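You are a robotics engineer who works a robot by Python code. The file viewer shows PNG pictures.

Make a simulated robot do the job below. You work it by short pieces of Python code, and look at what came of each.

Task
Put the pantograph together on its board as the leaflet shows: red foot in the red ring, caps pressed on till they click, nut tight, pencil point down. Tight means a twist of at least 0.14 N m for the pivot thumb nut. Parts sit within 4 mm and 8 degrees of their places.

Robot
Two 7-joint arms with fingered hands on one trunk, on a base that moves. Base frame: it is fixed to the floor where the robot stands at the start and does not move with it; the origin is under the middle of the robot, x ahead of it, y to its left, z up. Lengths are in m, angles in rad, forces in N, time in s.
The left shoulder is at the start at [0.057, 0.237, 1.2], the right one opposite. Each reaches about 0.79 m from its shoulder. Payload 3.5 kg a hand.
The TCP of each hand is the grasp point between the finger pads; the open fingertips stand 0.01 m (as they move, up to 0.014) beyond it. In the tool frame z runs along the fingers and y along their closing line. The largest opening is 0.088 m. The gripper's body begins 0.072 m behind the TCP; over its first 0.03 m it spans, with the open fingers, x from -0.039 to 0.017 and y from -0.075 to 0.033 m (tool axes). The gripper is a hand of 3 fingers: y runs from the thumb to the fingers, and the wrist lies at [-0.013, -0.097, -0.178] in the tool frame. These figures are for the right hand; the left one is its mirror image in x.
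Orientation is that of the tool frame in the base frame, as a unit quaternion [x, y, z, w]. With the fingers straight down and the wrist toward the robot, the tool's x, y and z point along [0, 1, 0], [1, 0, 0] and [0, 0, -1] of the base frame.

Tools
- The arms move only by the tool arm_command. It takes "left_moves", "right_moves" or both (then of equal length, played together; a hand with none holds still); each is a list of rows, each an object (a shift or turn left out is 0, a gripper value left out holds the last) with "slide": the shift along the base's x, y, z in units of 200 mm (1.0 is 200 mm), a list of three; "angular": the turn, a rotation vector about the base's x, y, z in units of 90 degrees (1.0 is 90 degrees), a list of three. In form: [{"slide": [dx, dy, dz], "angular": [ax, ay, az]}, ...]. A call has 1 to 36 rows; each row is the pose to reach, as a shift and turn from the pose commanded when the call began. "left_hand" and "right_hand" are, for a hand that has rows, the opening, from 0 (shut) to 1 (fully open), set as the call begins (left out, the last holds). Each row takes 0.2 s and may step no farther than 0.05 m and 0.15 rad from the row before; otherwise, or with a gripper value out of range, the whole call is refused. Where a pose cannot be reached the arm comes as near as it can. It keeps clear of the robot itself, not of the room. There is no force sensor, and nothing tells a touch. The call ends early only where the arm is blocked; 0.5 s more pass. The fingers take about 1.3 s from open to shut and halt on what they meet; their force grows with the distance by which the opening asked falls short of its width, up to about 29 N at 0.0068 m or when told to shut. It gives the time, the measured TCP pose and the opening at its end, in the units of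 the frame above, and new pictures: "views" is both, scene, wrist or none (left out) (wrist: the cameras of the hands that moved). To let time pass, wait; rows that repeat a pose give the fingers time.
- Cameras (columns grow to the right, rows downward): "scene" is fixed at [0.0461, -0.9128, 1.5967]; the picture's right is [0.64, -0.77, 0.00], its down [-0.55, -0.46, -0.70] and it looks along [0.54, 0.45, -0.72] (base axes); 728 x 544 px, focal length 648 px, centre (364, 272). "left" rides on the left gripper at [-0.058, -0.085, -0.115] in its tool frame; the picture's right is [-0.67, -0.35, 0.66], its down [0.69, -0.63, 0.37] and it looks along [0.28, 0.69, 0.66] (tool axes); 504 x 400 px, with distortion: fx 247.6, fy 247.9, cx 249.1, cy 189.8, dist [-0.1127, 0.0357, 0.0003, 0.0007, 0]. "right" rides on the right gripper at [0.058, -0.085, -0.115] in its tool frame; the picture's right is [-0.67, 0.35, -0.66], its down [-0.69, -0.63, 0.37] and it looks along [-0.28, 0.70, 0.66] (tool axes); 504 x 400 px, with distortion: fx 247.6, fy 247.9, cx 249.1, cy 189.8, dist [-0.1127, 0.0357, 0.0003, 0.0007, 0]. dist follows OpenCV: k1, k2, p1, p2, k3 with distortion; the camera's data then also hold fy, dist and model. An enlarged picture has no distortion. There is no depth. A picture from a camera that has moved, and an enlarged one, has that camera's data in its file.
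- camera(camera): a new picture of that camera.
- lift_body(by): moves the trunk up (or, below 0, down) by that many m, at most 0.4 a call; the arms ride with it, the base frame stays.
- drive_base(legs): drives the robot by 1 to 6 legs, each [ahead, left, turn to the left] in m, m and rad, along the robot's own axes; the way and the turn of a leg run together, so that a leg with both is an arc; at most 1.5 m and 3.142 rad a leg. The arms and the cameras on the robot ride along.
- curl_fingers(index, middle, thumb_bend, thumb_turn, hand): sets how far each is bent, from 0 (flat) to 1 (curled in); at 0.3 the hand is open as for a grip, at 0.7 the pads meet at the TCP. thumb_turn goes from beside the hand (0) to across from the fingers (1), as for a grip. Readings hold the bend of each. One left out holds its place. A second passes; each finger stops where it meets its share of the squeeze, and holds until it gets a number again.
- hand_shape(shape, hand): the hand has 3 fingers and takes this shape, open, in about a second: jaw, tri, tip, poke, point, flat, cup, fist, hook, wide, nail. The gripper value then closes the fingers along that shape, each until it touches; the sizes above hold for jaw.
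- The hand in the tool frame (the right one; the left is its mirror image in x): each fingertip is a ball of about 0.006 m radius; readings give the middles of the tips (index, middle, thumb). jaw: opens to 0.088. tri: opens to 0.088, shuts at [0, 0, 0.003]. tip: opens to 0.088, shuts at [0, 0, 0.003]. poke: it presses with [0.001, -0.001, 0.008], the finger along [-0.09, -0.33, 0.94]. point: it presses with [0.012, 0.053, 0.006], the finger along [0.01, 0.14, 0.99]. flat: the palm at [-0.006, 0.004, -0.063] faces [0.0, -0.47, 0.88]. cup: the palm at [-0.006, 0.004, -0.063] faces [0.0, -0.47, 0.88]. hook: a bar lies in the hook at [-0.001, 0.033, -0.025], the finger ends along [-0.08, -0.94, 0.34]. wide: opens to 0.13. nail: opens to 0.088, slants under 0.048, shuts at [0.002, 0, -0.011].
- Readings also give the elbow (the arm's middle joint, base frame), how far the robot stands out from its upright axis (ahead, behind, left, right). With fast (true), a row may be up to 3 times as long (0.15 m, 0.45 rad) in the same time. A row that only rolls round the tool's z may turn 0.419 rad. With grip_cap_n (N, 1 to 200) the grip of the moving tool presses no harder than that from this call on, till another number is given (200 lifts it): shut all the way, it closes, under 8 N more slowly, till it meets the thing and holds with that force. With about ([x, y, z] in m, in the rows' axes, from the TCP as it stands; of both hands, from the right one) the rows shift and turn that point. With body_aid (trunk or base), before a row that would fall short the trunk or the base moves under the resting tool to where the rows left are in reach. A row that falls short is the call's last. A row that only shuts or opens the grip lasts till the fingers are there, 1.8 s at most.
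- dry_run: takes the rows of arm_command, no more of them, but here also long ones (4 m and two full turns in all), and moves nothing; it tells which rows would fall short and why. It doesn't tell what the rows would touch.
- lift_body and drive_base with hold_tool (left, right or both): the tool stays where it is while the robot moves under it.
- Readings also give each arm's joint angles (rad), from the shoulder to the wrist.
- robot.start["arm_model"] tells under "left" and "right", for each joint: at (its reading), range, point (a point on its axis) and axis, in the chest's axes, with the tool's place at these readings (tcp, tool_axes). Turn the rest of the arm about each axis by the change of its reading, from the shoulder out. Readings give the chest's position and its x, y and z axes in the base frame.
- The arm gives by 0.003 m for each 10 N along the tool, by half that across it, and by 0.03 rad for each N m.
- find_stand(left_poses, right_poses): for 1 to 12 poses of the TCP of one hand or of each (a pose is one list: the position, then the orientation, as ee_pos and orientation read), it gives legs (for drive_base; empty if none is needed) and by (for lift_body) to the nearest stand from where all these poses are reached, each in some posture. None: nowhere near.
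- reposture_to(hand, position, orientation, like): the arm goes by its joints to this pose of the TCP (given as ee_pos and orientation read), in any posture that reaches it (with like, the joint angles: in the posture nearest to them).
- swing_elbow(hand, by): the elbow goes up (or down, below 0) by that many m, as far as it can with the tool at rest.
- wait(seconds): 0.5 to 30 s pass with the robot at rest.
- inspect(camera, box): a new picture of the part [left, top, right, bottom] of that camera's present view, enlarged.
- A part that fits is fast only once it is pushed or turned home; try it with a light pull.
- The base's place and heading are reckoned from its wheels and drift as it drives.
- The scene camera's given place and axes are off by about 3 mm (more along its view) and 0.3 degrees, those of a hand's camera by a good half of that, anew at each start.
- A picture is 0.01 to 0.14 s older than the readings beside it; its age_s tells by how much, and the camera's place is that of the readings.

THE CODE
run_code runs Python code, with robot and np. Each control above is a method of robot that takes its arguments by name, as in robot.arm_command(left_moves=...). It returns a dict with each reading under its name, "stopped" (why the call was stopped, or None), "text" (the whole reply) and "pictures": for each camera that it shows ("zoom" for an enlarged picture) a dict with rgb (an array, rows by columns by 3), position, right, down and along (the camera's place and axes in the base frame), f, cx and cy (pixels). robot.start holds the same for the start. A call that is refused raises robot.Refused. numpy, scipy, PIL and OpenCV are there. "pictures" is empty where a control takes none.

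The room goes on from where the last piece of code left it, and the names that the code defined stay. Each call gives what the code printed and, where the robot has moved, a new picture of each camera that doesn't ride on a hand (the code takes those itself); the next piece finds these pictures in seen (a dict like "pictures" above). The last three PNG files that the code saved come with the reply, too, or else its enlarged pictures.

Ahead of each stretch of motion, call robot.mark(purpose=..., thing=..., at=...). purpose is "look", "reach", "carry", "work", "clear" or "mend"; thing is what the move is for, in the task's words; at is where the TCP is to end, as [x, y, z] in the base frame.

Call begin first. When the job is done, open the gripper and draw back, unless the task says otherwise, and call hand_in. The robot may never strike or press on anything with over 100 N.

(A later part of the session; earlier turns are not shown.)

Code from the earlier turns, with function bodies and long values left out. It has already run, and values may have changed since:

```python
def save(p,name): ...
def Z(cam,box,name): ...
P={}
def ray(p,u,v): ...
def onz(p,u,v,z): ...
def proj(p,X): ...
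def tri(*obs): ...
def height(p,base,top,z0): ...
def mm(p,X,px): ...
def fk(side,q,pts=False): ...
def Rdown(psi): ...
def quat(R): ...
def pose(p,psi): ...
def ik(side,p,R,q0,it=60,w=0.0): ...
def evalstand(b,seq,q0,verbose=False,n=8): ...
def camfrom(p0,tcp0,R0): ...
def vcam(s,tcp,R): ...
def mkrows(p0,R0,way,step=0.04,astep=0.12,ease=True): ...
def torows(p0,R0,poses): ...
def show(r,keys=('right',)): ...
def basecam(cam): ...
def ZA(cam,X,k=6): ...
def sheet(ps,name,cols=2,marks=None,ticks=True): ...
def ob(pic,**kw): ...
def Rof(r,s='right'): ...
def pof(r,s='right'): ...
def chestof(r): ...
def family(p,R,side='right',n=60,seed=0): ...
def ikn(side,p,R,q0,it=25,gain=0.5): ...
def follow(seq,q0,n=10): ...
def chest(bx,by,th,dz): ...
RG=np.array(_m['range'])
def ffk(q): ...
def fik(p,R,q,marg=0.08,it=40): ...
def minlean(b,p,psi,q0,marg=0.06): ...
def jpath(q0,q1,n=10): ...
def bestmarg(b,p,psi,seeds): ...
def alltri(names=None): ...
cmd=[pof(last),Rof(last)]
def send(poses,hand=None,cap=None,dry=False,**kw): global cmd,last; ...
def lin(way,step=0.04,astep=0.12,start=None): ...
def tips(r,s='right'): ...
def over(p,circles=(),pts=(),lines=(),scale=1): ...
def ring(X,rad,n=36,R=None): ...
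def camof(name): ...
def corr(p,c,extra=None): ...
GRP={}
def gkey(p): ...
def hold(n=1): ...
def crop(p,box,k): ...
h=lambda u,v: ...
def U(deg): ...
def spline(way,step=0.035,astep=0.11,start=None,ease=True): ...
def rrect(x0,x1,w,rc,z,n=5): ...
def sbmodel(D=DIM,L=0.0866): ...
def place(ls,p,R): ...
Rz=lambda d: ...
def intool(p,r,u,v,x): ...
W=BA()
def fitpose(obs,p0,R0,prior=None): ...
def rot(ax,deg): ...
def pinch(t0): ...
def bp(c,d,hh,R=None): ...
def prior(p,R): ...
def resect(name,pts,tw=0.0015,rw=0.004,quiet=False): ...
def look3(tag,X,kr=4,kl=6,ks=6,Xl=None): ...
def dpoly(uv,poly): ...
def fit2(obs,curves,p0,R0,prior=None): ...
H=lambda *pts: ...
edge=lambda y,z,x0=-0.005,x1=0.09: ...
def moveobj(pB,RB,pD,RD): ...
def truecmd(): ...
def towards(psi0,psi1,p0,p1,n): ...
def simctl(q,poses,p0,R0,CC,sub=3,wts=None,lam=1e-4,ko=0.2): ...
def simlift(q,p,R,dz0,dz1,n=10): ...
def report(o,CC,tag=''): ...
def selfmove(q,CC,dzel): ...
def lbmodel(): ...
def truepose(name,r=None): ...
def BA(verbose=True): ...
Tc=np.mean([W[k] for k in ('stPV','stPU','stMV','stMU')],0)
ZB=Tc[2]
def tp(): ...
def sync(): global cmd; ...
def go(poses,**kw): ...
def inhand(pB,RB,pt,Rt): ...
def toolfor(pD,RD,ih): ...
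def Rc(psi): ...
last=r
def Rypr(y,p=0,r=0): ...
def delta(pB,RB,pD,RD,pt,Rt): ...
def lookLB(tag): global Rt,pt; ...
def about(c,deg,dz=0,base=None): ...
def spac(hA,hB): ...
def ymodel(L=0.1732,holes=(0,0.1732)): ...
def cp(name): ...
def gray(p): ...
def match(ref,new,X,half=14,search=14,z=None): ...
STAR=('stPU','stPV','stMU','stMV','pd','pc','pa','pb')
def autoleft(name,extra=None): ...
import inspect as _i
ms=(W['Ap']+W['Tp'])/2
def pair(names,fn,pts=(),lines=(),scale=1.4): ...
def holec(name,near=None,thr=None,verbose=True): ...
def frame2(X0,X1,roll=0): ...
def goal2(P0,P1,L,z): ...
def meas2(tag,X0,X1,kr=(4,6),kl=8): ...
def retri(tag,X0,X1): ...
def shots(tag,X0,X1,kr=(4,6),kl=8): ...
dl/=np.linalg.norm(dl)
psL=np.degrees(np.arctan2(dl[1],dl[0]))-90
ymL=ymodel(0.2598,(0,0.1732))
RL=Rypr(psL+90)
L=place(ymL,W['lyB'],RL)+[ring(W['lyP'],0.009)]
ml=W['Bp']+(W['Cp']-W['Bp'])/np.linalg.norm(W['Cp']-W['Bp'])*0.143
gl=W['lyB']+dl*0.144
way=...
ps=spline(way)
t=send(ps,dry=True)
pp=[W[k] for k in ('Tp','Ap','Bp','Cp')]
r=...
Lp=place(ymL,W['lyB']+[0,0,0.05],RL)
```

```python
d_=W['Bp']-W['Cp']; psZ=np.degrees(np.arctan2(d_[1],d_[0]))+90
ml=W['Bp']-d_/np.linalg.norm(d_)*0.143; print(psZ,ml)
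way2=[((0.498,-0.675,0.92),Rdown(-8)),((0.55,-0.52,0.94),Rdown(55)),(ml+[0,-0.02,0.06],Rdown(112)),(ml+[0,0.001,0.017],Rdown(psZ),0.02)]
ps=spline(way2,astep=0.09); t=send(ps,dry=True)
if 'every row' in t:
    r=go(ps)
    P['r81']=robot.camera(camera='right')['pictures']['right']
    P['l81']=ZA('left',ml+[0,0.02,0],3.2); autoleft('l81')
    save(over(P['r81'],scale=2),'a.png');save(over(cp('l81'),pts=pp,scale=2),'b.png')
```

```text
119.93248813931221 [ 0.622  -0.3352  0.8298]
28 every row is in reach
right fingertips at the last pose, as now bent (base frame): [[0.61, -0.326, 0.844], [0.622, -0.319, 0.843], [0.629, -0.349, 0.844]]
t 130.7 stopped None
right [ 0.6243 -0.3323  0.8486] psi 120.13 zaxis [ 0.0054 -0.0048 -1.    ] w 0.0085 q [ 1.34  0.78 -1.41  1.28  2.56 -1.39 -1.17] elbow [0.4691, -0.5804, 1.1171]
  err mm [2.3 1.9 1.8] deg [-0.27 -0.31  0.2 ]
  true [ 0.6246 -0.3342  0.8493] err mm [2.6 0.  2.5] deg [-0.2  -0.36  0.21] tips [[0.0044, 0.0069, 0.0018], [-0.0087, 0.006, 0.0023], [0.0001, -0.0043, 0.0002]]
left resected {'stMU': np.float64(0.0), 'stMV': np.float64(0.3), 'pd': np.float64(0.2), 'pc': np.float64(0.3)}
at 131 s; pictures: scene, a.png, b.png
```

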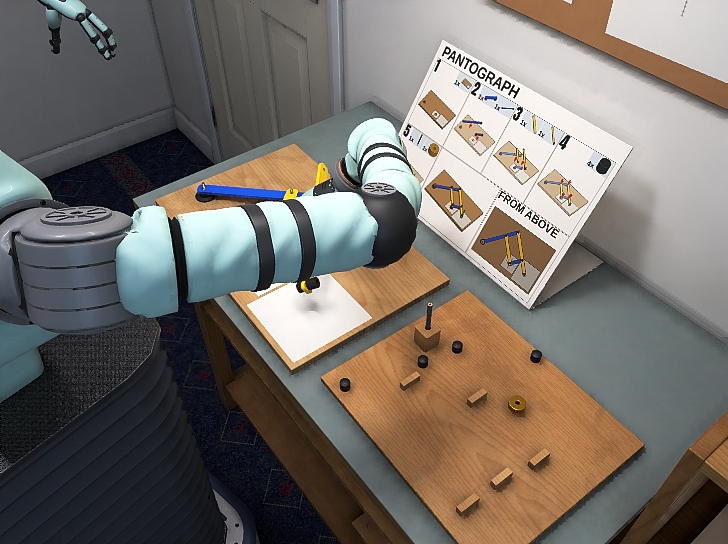

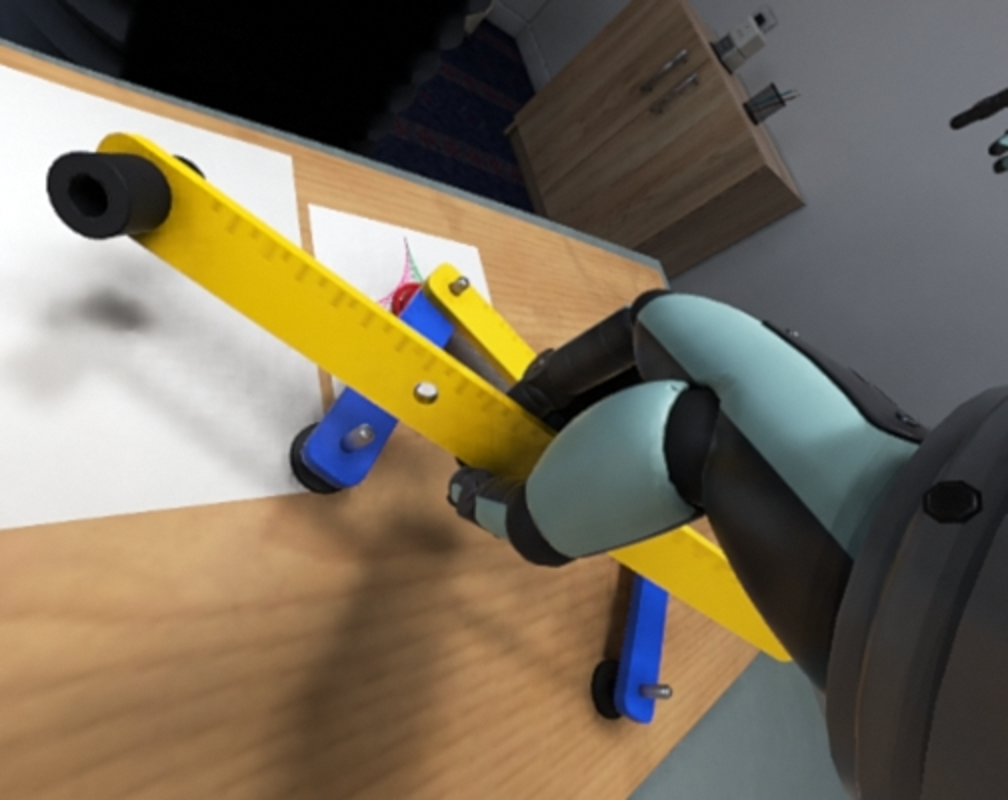

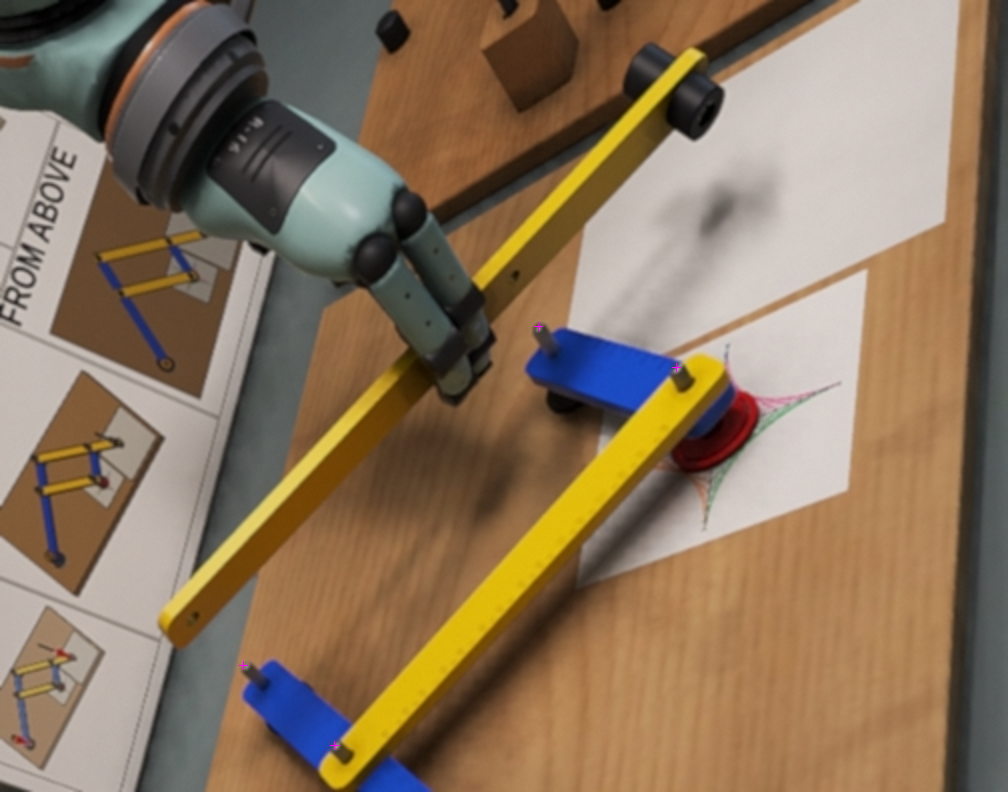

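```python
pt,Rt=tp()
P['r81a']=ZA('right',pt+Rt@[0.10,0,0],3); P['r81b']=ZA('right',pt+Rt@[0.02,0,0],3); P['r81c']=ZA('right',pt+Rt@[-0.12,0,-0.015],4)
P['l81a']=ZA('left',pt+Rt@[0.075,0,0],6); P['l81b']=ZA('left',pt+Rt@[-0.12,0,-0.015],6)
save(over(P['r81a'],scale=2),'a.png');save(over(P['l81a'],scale=2),'b.png');save(over(P['r81b'],scale=2),'c.png')
print(last['text'])
```

```text
time: 130.7
left_ee_pos: [0.5493, 0.152, 1.0508]
left_orientation: [0.966, 0.259, 0.001, -0.002]
left_grip_width: 0.0877
left_shape: jaw
left_bend: [0.3, 0.3, 0.3, 0.97]
left_fingertips: [[-0.0051, 0.0495, 0.0028], [0.0089, 0.0505, 0.0027], [-0.0002, -0.0499, 0.0008]]
left_joint angles: [0.34, 1.478, 0.091, 1.857, 2.433, -1.618, -0.154]
left_elbow: [0.2496, 0.3175, 1.1448]
right_ee_pos: [0.6243, -0.3323, 0.8486]
right_orientation: [-0.26, 0.966, -0.003, 0.002]
right_grip_width: 0.0085
right_shape: jaw
right_bend: [0.7, 0.7, 0.66, 1.0]
right_fingertips: [[0.0044, 0.0069, 0.0018], [-0.0087, 0.006, 0.0023], [0.0001, -0.0043, 0.0002]]
right_joint angles: [1.34, 0.785, -1.412, 1.279, 2.56, -1.386, -1.171]
right_elbow: [0.4691, -0.5804, 1.1171]
right joints allow a turn about the tool's z of: [0.873, -3.142]
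trunk travel left (down, up): [-0.242, 0.213]
robot x, y, heading: [0.1274, -0.2179, -0.0]
stands out: [0.614, 0.264, 0.601, 0.434]
chest position: [0.1398, -0.2147, 1.1651]
chest axes: [[0.9924, -0.002, -0.1234], [0.0019, 1.0, -0.0009], [0.1234, 0.0007, 0.9924]]
at 131 s; pictures: a.png, b.png, c.png
```

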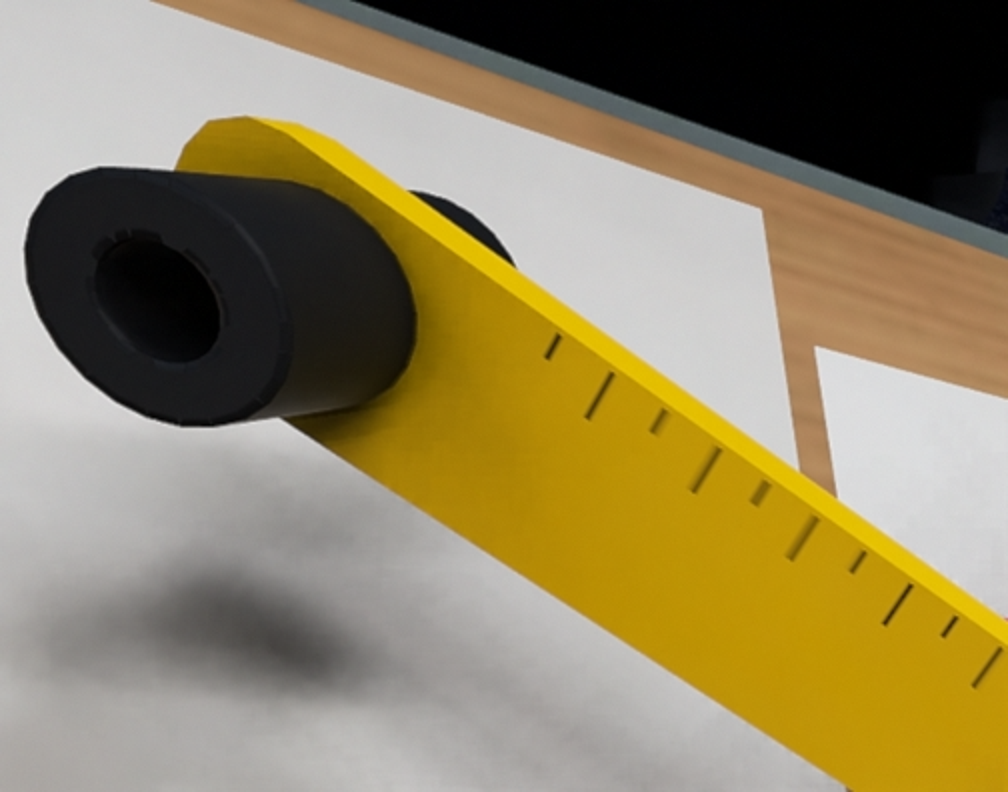

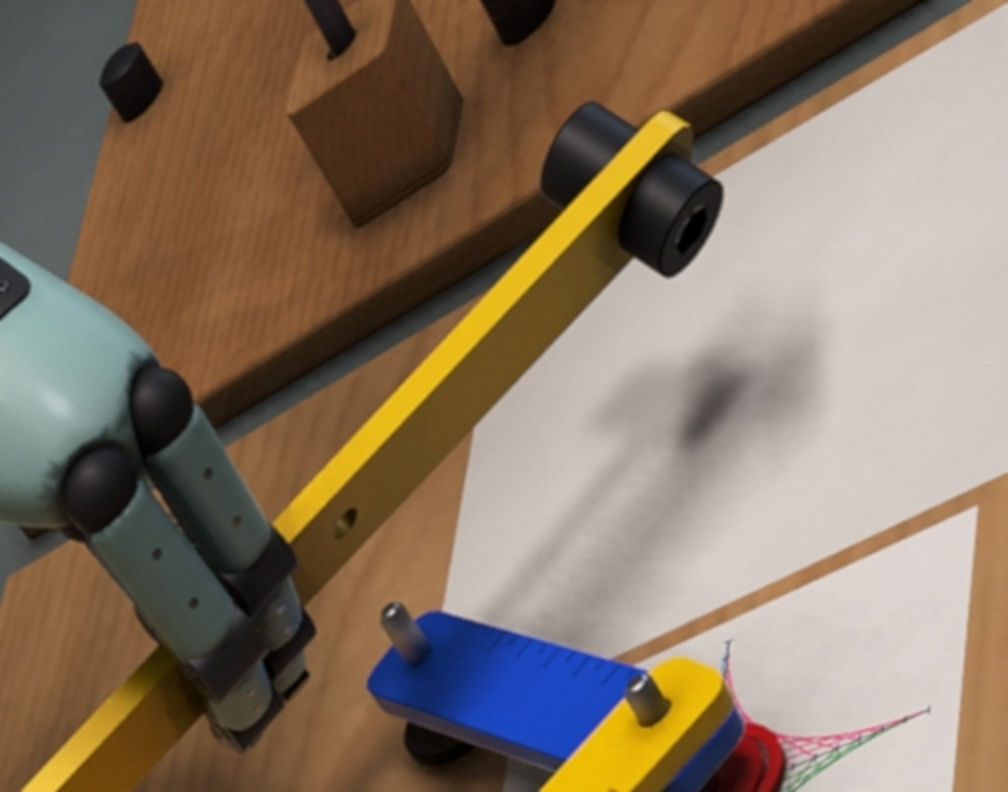

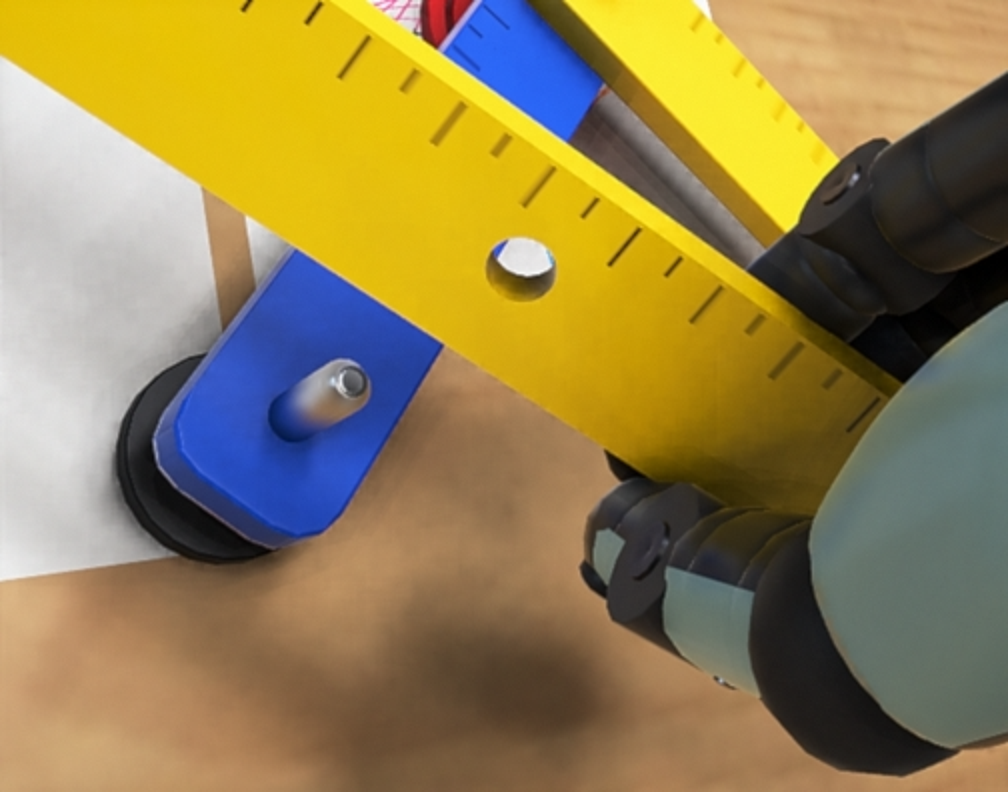

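```python
P['s81b']=ZA('scene',pt+Rt@[-0.13,0,-0.015],6)
save(over(P['l81b'],scale=2),'a.png');save(over(P['r81c'],scale=2),'b.png');save(over(P['s81b'],scale=2),'c.png')
```

```text
at 131 s; pictures: a.png, b.png, c.png
```

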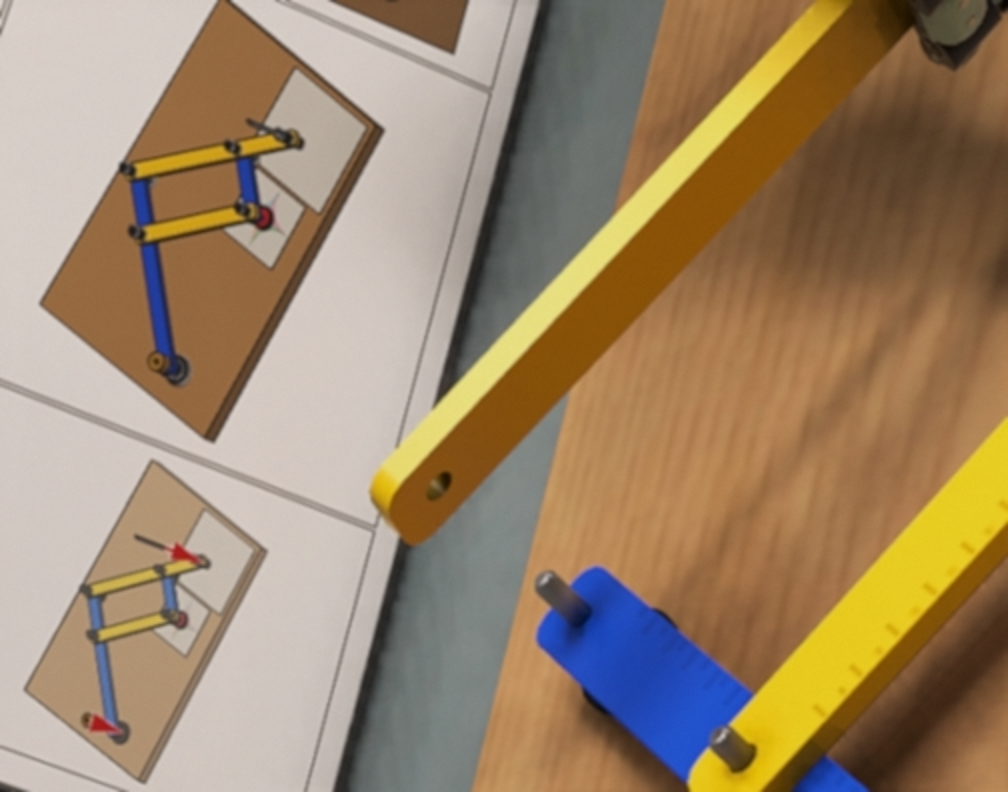

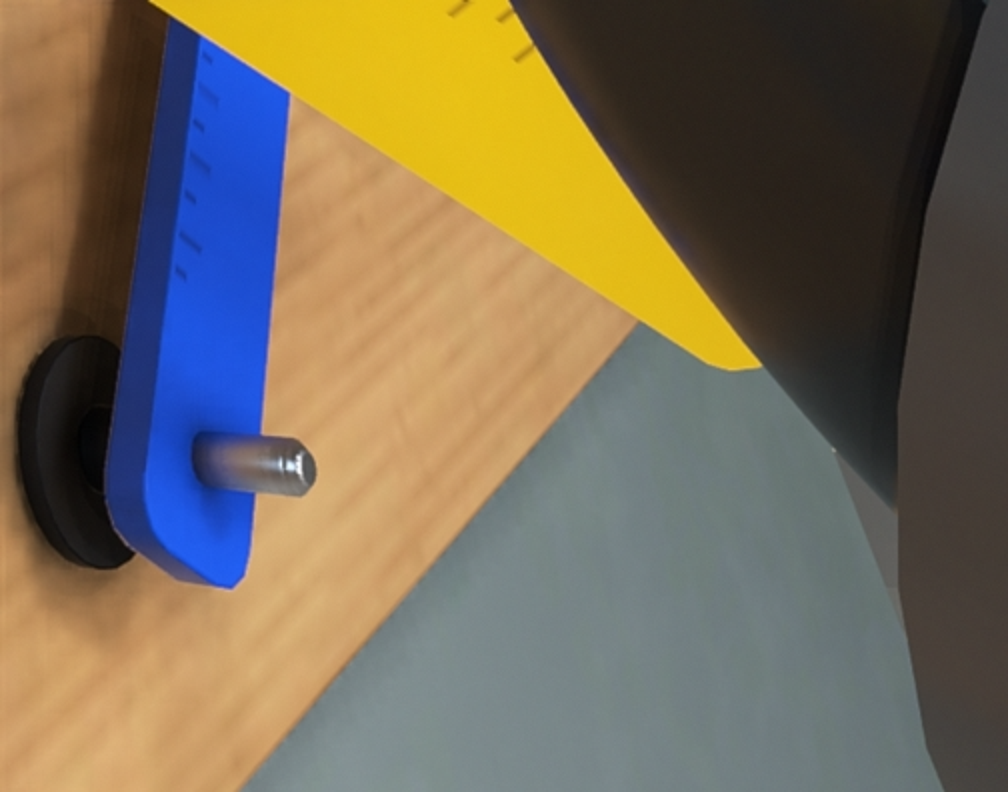

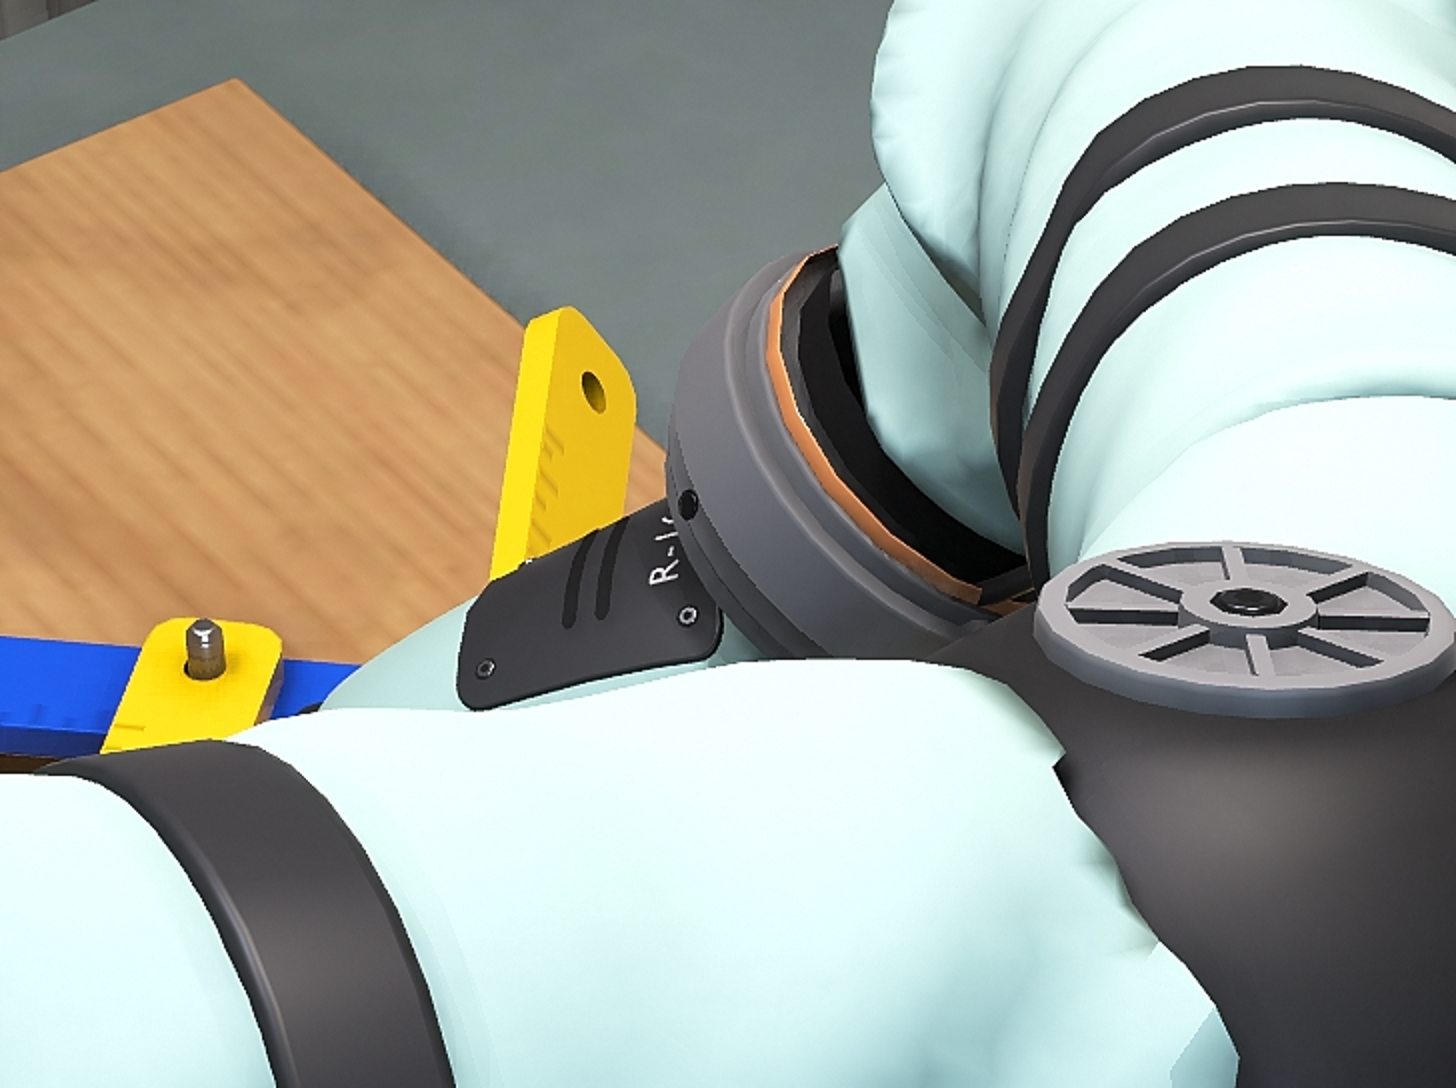

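```python
obs=[('r81a',(0.2598,0,0.0155),h(157,297)),('l81a',(0.2598,0,-0.018),h(691,228)),('r81b',(0.1732,0,0),h(521,268)),('l81a',(0.1732,0,-0.006),h(345,522)),('l81b',(0,0,-0.006),h(439,485)),('s81b',(0,0,0),h(593,392))]
ymL=ymodel(0.2598,(0,0.1732))+[ring((0.2598,0,0.0155),0.009),ring((0.2598,0,-0.018),0.009),ring((0.2598,0,0),0.009)]
pB,RB=fit2(obs,[],pt+Rt@[-0.143,0,-0.02],Rypr(210,5,-75))
L=place(ymL,pB,RB); ih=inhand(pB,RB,pt,Rt)
sheet([over(cp(n),lines=L) for n in ('r81a','r81b','l81a','l81b')],'a.png')
print('centre line at grip in tool',ih[0]+ih[1]@[0.143,0,-0.003])
print(tri((cp('r81b'),*h(351,381)),(cp('l81a'),*h(391,610))),tri((cp('r81c'),*h(305,468)),(cp('l81b'),*h(545,580))),W['Cp'],W['Bp'])
s=cp('s70'); print([onz(s,*h(*uv),ZB).round(4) for uv in [(590,289),(898,560),(312,402)]])
P['s82']=robot.camera(camera='scene')['pictures']['scene']; s=cp('s82'); print(onz(s,290,366,ZB),[onz(s,*uv,ZB).round(3) for uv in [(248,303),(295,360),(371,318),(330,274)]])
```

```text
res [ 1.6  0.3 -1.5 -0.6 -2.   0.6 -0.6 -2.2  0.2 -1.4 -0.8  0.6]
pose [ 0.7337 -0.2455  0.8819] yaw,pitch,roll [-143.04    7.29  -56.27]
in hand: origin [-0.139   0.0217 -0.0322] x axis [ 0.9854 -0.117   0.1241] z axis [-0.0307 -0.8375 -0.5456]
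a.png tile 504 396
centre line at grip in tool [ 0.002   0.0075 -0.0129]
(array([ 0.5976, -0.3504,  0.8287]), [0.0001, 0.0001]) (array([ 0.7463, -0.2645,  0.829 ]), [0.001, 0.001]) [ 0.5972 -0.3495  0.8298] [ 0.7459 -0.2639  0.83  ]
[array([ 0.8435, -0.0559,  0.7956]), array([ 0.7242, -0.5369,  0.7956]), array([0.5349, 0.0184, 0.7956])]
[ 0.4211 -0.4554  0.7956] [array([ 0.468, -0.313,  0.796]), array([ 0.434, -0.453,  0.796]), array([ 0.573, -0.489,  0.796]), array([ 0.604, -0.372,  0.796])]
at 131 s; pictures: a.png
```

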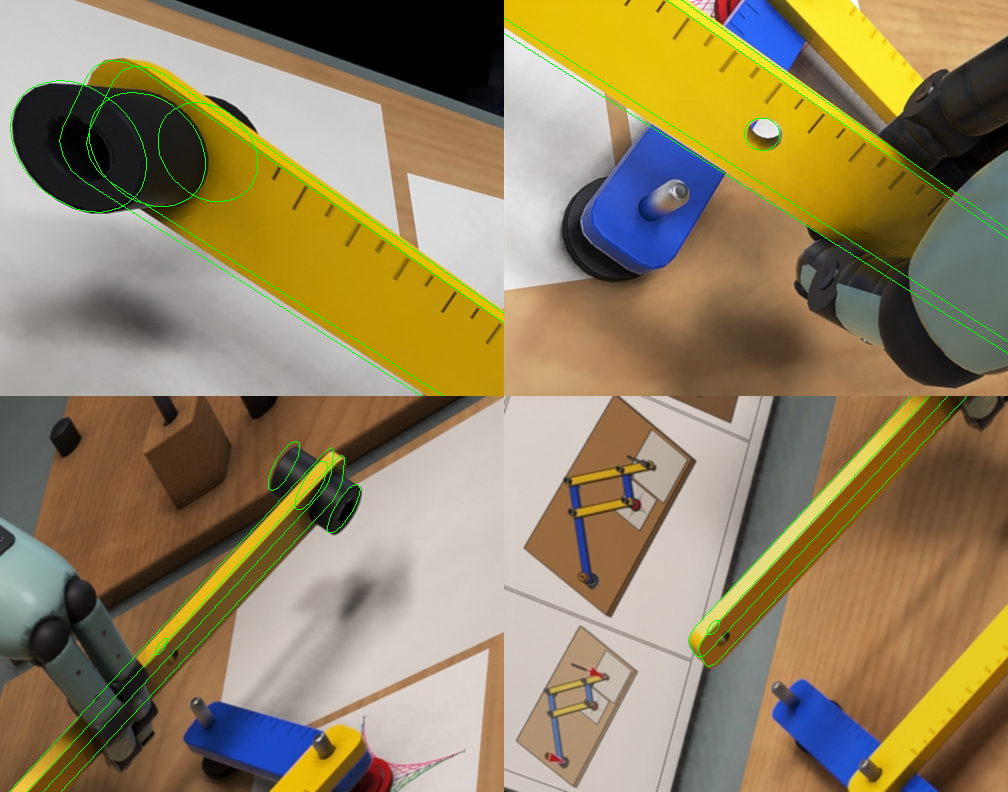

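```python
W['Cp']=np.array([0.5974,-0.3499,0.8296]); W['Bp']=np.array([0.7459,-0.2639,0.8299])
pD,RD=goal2(W['Bp'],W['Cp'],0.1732,0.8395+0.012)
pT,RT=toolfor(pD,RD,ih); print(pT,RT.round(3),'wrist',pT+RT@[-0.013,-0.097,-0.178], 'cam',pT+RT@[0.058,-0.085,-0.115])
print(RG)
q0=np.array(last['right_joint angles']); CC=chestof(last)
ps=lin([(pT,RT)],astep=0.08)+lin([(pT-[0,0,0.026],RT)],start=(pT,RT),step=0.01)
o=simctl(q0,ps,cmd[0],cmd[1],CC); report(o,CC,'tilt')
for q,e in o: print(q.round(2),round(e,4))
send(ps,dry=True)
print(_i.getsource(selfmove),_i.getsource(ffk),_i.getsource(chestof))
```

```text
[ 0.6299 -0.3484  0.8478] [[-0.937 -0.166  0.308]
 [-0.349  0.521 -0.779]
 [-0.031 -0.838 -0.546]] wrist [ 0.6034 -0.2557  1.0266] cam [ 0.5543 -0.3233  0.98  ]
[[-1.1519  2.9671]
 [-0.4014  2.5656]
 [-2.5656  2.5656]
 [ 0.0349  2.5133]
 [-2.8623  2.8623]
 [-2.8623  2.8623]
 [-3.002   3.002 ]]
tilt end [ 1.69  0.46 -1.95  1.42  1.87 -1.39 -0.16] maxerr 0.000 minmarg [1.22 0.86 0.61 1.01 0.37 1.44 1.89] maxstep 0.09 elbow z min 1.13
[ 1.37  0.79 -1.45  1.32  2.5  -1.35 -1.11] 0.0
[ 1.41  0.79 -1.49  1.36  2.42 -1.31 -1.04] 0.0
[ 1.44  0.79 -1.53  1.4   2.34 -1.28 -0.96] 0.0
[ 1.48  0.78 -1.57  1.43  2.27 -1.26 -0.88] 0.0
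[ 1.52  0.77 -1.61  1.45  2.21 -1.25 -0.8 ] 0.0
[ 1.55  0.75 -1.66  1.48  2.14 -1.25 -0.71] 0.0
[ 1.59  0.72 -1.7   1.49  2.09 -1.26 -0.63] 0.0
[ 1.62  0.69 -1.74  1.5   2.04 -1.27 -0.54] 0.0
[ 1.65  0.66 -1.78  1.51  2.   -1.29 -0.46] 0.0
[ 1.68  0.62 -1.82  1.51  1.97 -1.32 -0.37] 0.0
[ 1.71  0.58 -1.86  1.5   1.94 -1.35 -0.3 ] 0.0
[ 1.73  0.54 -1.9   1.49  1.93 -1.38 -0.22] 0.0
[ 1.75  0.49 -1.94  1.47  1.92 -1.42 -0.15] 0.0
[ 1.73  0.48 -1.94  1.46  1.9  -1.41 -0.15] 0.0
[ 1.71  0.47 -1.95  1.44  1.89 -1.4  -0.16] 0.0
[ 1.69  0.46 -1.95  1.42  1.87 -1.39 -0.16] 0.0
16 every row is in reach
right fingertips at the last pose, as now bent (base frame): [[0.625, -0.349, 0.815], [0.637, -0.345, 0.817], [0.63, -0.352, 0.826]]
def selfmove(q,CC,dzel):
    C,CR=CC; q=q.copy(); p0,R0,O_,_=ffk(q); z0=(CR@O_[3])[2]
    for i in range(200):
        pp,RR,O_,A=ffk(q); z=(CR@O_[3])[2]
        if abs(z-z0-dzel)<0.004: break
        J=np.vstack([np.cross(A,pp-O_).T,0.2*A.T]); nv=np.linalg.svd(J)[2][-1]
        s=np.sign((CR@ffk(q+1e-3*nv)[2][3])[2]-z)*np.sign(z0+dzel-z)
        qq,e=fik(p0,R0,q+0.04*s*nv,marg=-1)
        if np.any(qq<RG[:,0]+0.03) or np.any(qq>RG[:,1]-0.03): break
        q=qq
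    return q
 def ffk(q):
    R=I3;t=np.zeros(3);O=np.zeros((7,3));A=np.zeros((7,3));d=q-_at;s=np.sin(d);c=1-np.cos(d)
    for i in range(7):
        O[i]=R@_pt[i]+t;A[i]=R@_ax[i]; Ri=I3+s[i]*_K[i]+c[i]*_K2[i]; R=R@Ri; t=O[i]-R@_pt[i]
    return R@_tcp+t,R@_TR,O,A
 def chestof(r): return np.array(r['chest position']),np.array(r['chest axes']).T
at 131 s; pictures: scene
```

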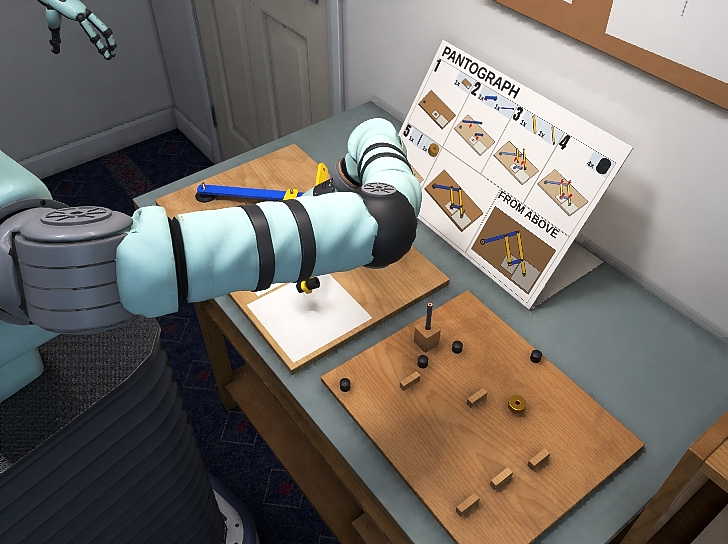

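```python
robot.mark(purpose='mend',thing='long yellow bar',at=[float(v) for v in pT])
ps=lin([(pT+[0,0,0.001],RT)],astep=0.08)
r=go(ps)
P['r83']=robot.camera(camera='right')['pictures']['right']
P['l83']=ZA('left',ml+[0,0.02,0],3.2); autoleft('l83'); P['s83']=ZA('scene',ml,3)
pp=[W[k] for k in ('Tp','Ap','Bp','Cp')]
save(over(P['r83'],scale=2),'a.png');save(over(cp('l83'),pts=pp,scale=2),'b.png');save(over(cp('s83'),pts=pp,scale=2),'c.png')
```

```text
t 134.2 stopped None
right [ 0.6281 -0.3492  0.8491] psi 107.67 zaxis [ 0.3106 -0.7783 -0.5457] w 0.0083 q [ 1.76  0.5  -1.95  1.5   1.91 -1.41 -0.14] elbow [0.5024, -0.4692, 1.1964]
  err mm [-1.8 -0.8  0.3] deg [ 0.05 -0.1   0.12]
  true [ 0.629  -0.3492  0.8493] err mm [-0.9 -0.8  0.5] deg [0.08 0.08 0.12] tips [[0.0044, 0.0069, 0.0018], [-0.0087, 0.006, 0.0023], [0.0001, -0.0043, 0.0002]]
left resected {'stPV': np.float64(0.1), 'stMU': np.float64(0.0), 'stMV': np.float64(0.4), 'pd': np.float64(0.2), 'pc': np.float64(0.2)}
at 134 s; pictures: scene, a.png, b.png, c.png
```

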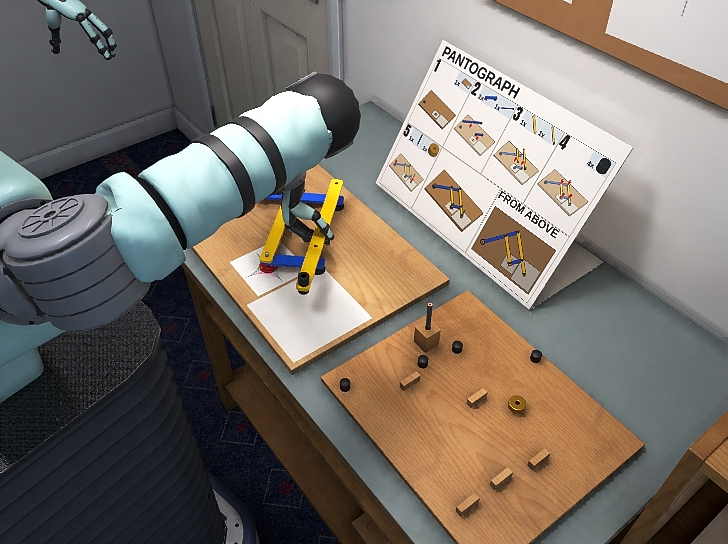

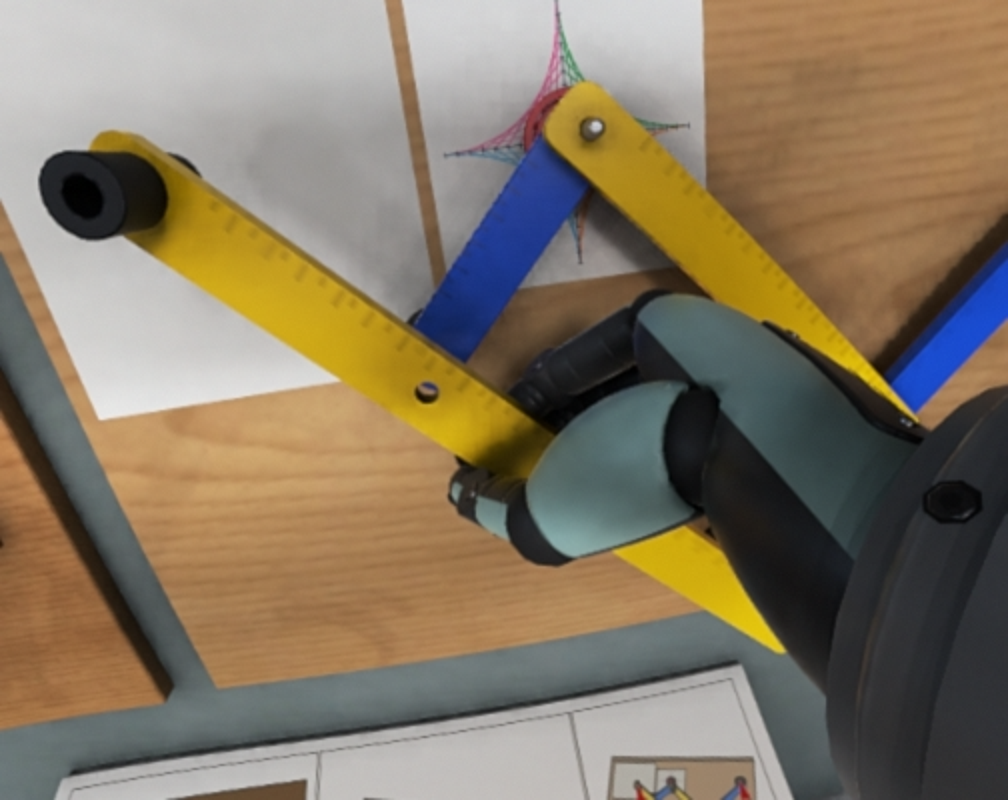

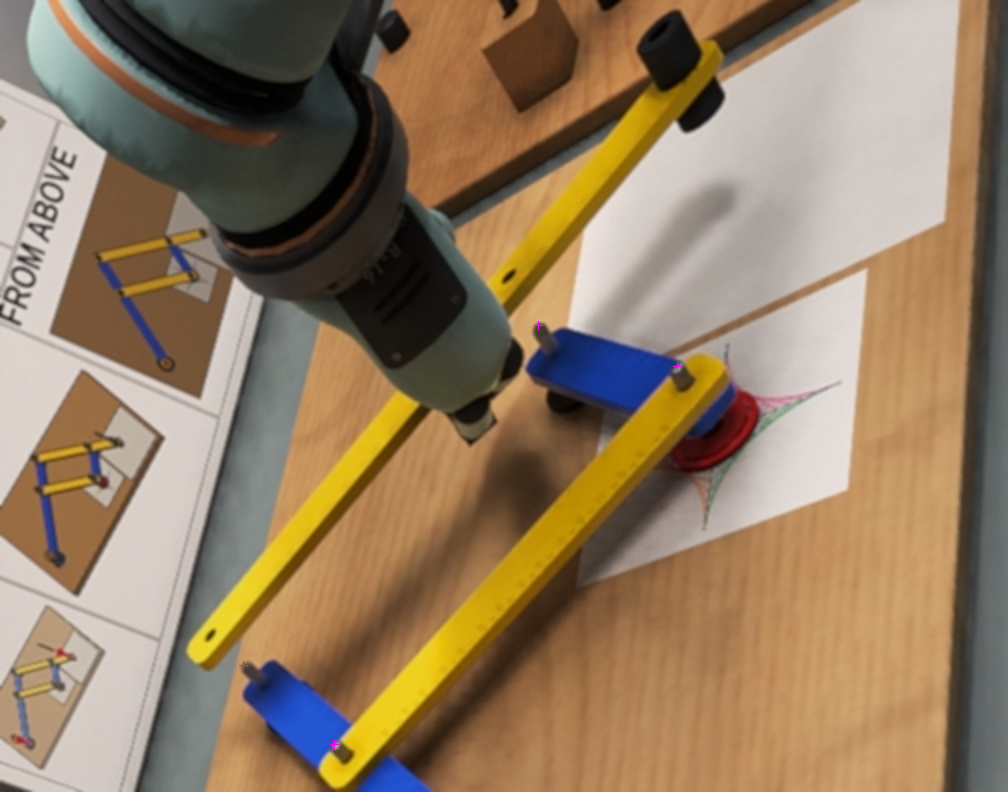

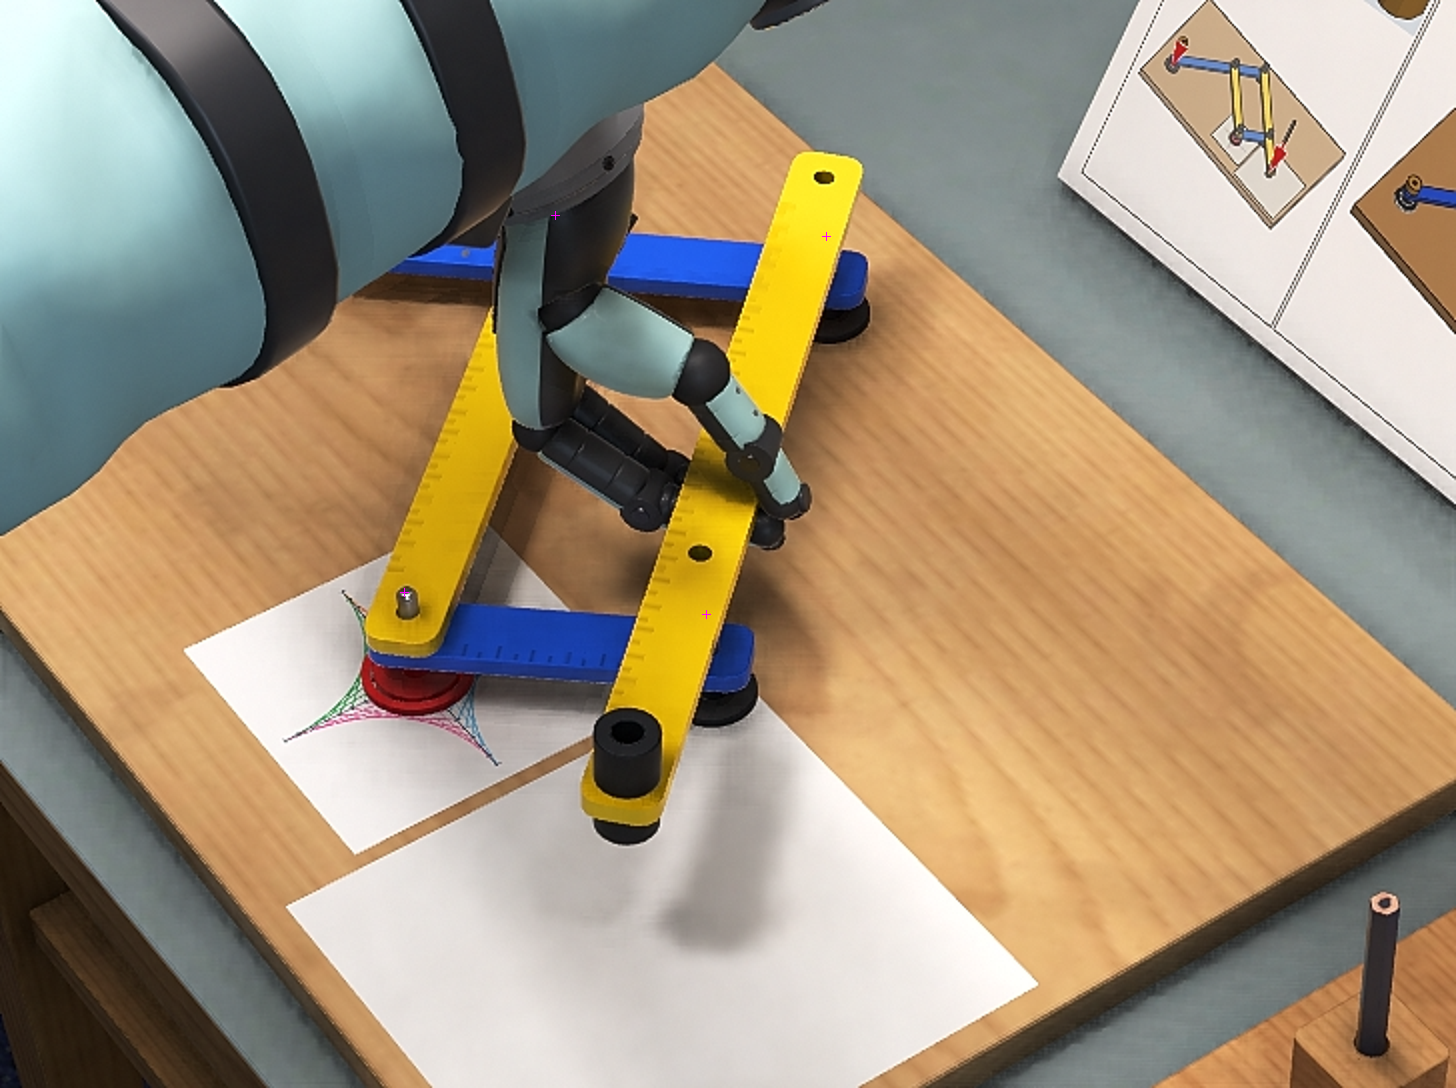

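```python
def autores(name,refs=('r74','s79','l26c','l3a'),tol=1.6,search=16):
    GRP.pop(gkey(P[name]),None); new=cp(name); pts={}
    for k in STAR[:-1]:
        best=None
        for rn in refs:
            m=match(cp(rn),new,W[k],search=search)
            if m and m[1]>0.85 and (best is None or m[1]>best[1]): best=m
        if best: pts[k]=tuple(best[0])
    while len(pts)>=2:
        resect(name,pts,tw=0.001,quiet=True); er={k:np.linalg.norm(proj(cp(name),W[k])-v) for k,v in pts.items()}; k=max(er,key=er.get)
        if er[k]<tol: print(name,'resected',{k:float(round(v,1)) for k,v in er.items()},(GRP[gkey(P[name])][:3]*1000).round(1)); return
        pts.pop(k)
    GRP.pop(gkey(P[name]),None); print('autores failed')
def measL(tag,z):
    XB=np.r_[W['Bp'][:2],z]; XC=np.r_[W['Cp'][:2],z]
    P['l'+tag]=ZA('left',Tc,6); autoleft('l'+tag); P['r'+tag]=ZA('right',Tc,2.6); autores('r'+tag)
    out=[]
    for nm,X,cams in (('B',XB,'ls'),('C',XC,'lsr')):
        ob=[]
        for c in cams:
            n=c+tag+nm; P[n]=ZA({'l':'left','s':'scene','r':'right'}[c],X,{'l':9,'s':10,'r':6}[c])
            try:
                uv=holec(n,near=X,verbose=False); ob.append((cp(n),*uv))
            except Exception as e: print(n,'no hole')
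        try:
            t=tri(*ob); out.append(t[0]); print(nm,t,'off mm',((t[0]-W[nm+'p'])*1000).round(1))
        except Exception as e: out.append(None)
    sheet([crop(over(cp(n),pts=pp),0,0,504,396) if False else over(cp(n),pts=pp) for n in ('s'+tag+'B','s'+tag+'C')],'a.png')
    sheet([over(cp(n),pts=pp) for n in ('l'+tag+'B','l'+tag+'C','r'+tag+'C','r'+tag)],'b.png')
    if all(o is not None for o in out): print('spacing',np.linalg.norm(out[0]-out[1]))
    return out
X=measL('84',0.853)
P['s84']=ZA('scene',ml+[-0.015,0.02,0.02],6); save(over(P['s84'],scale=2),'c.png')
```

```text
left resected {'stPV': np.float64(0.2), 'stMU': np.float64(0.3), 'stMV': np.float64(0.4), 'pd': np.float64(0.3), 'pc': np.float64(0.3)}
r84 resected {'stPU': 0.3, 'stPV': 0.5, 'stMV': 0.3} [0.4 0.5 0.5]
B (array([ 0.746 , -0.2635,  0.8524]), [0.0003, 0.0003]) off mm [ 0.1  0.4 22.5]
C (array([ 0.5965, -0.3501,  0.854 ]), [0.0002, 0.0001, 0.0]) off mm [-0.9 -0.2 24.4]
a.png tile 728 544
b.png tile 504 396
spacing 0.1727801821580147
at 134 s; pictures: a.png, b.png, c.png
```

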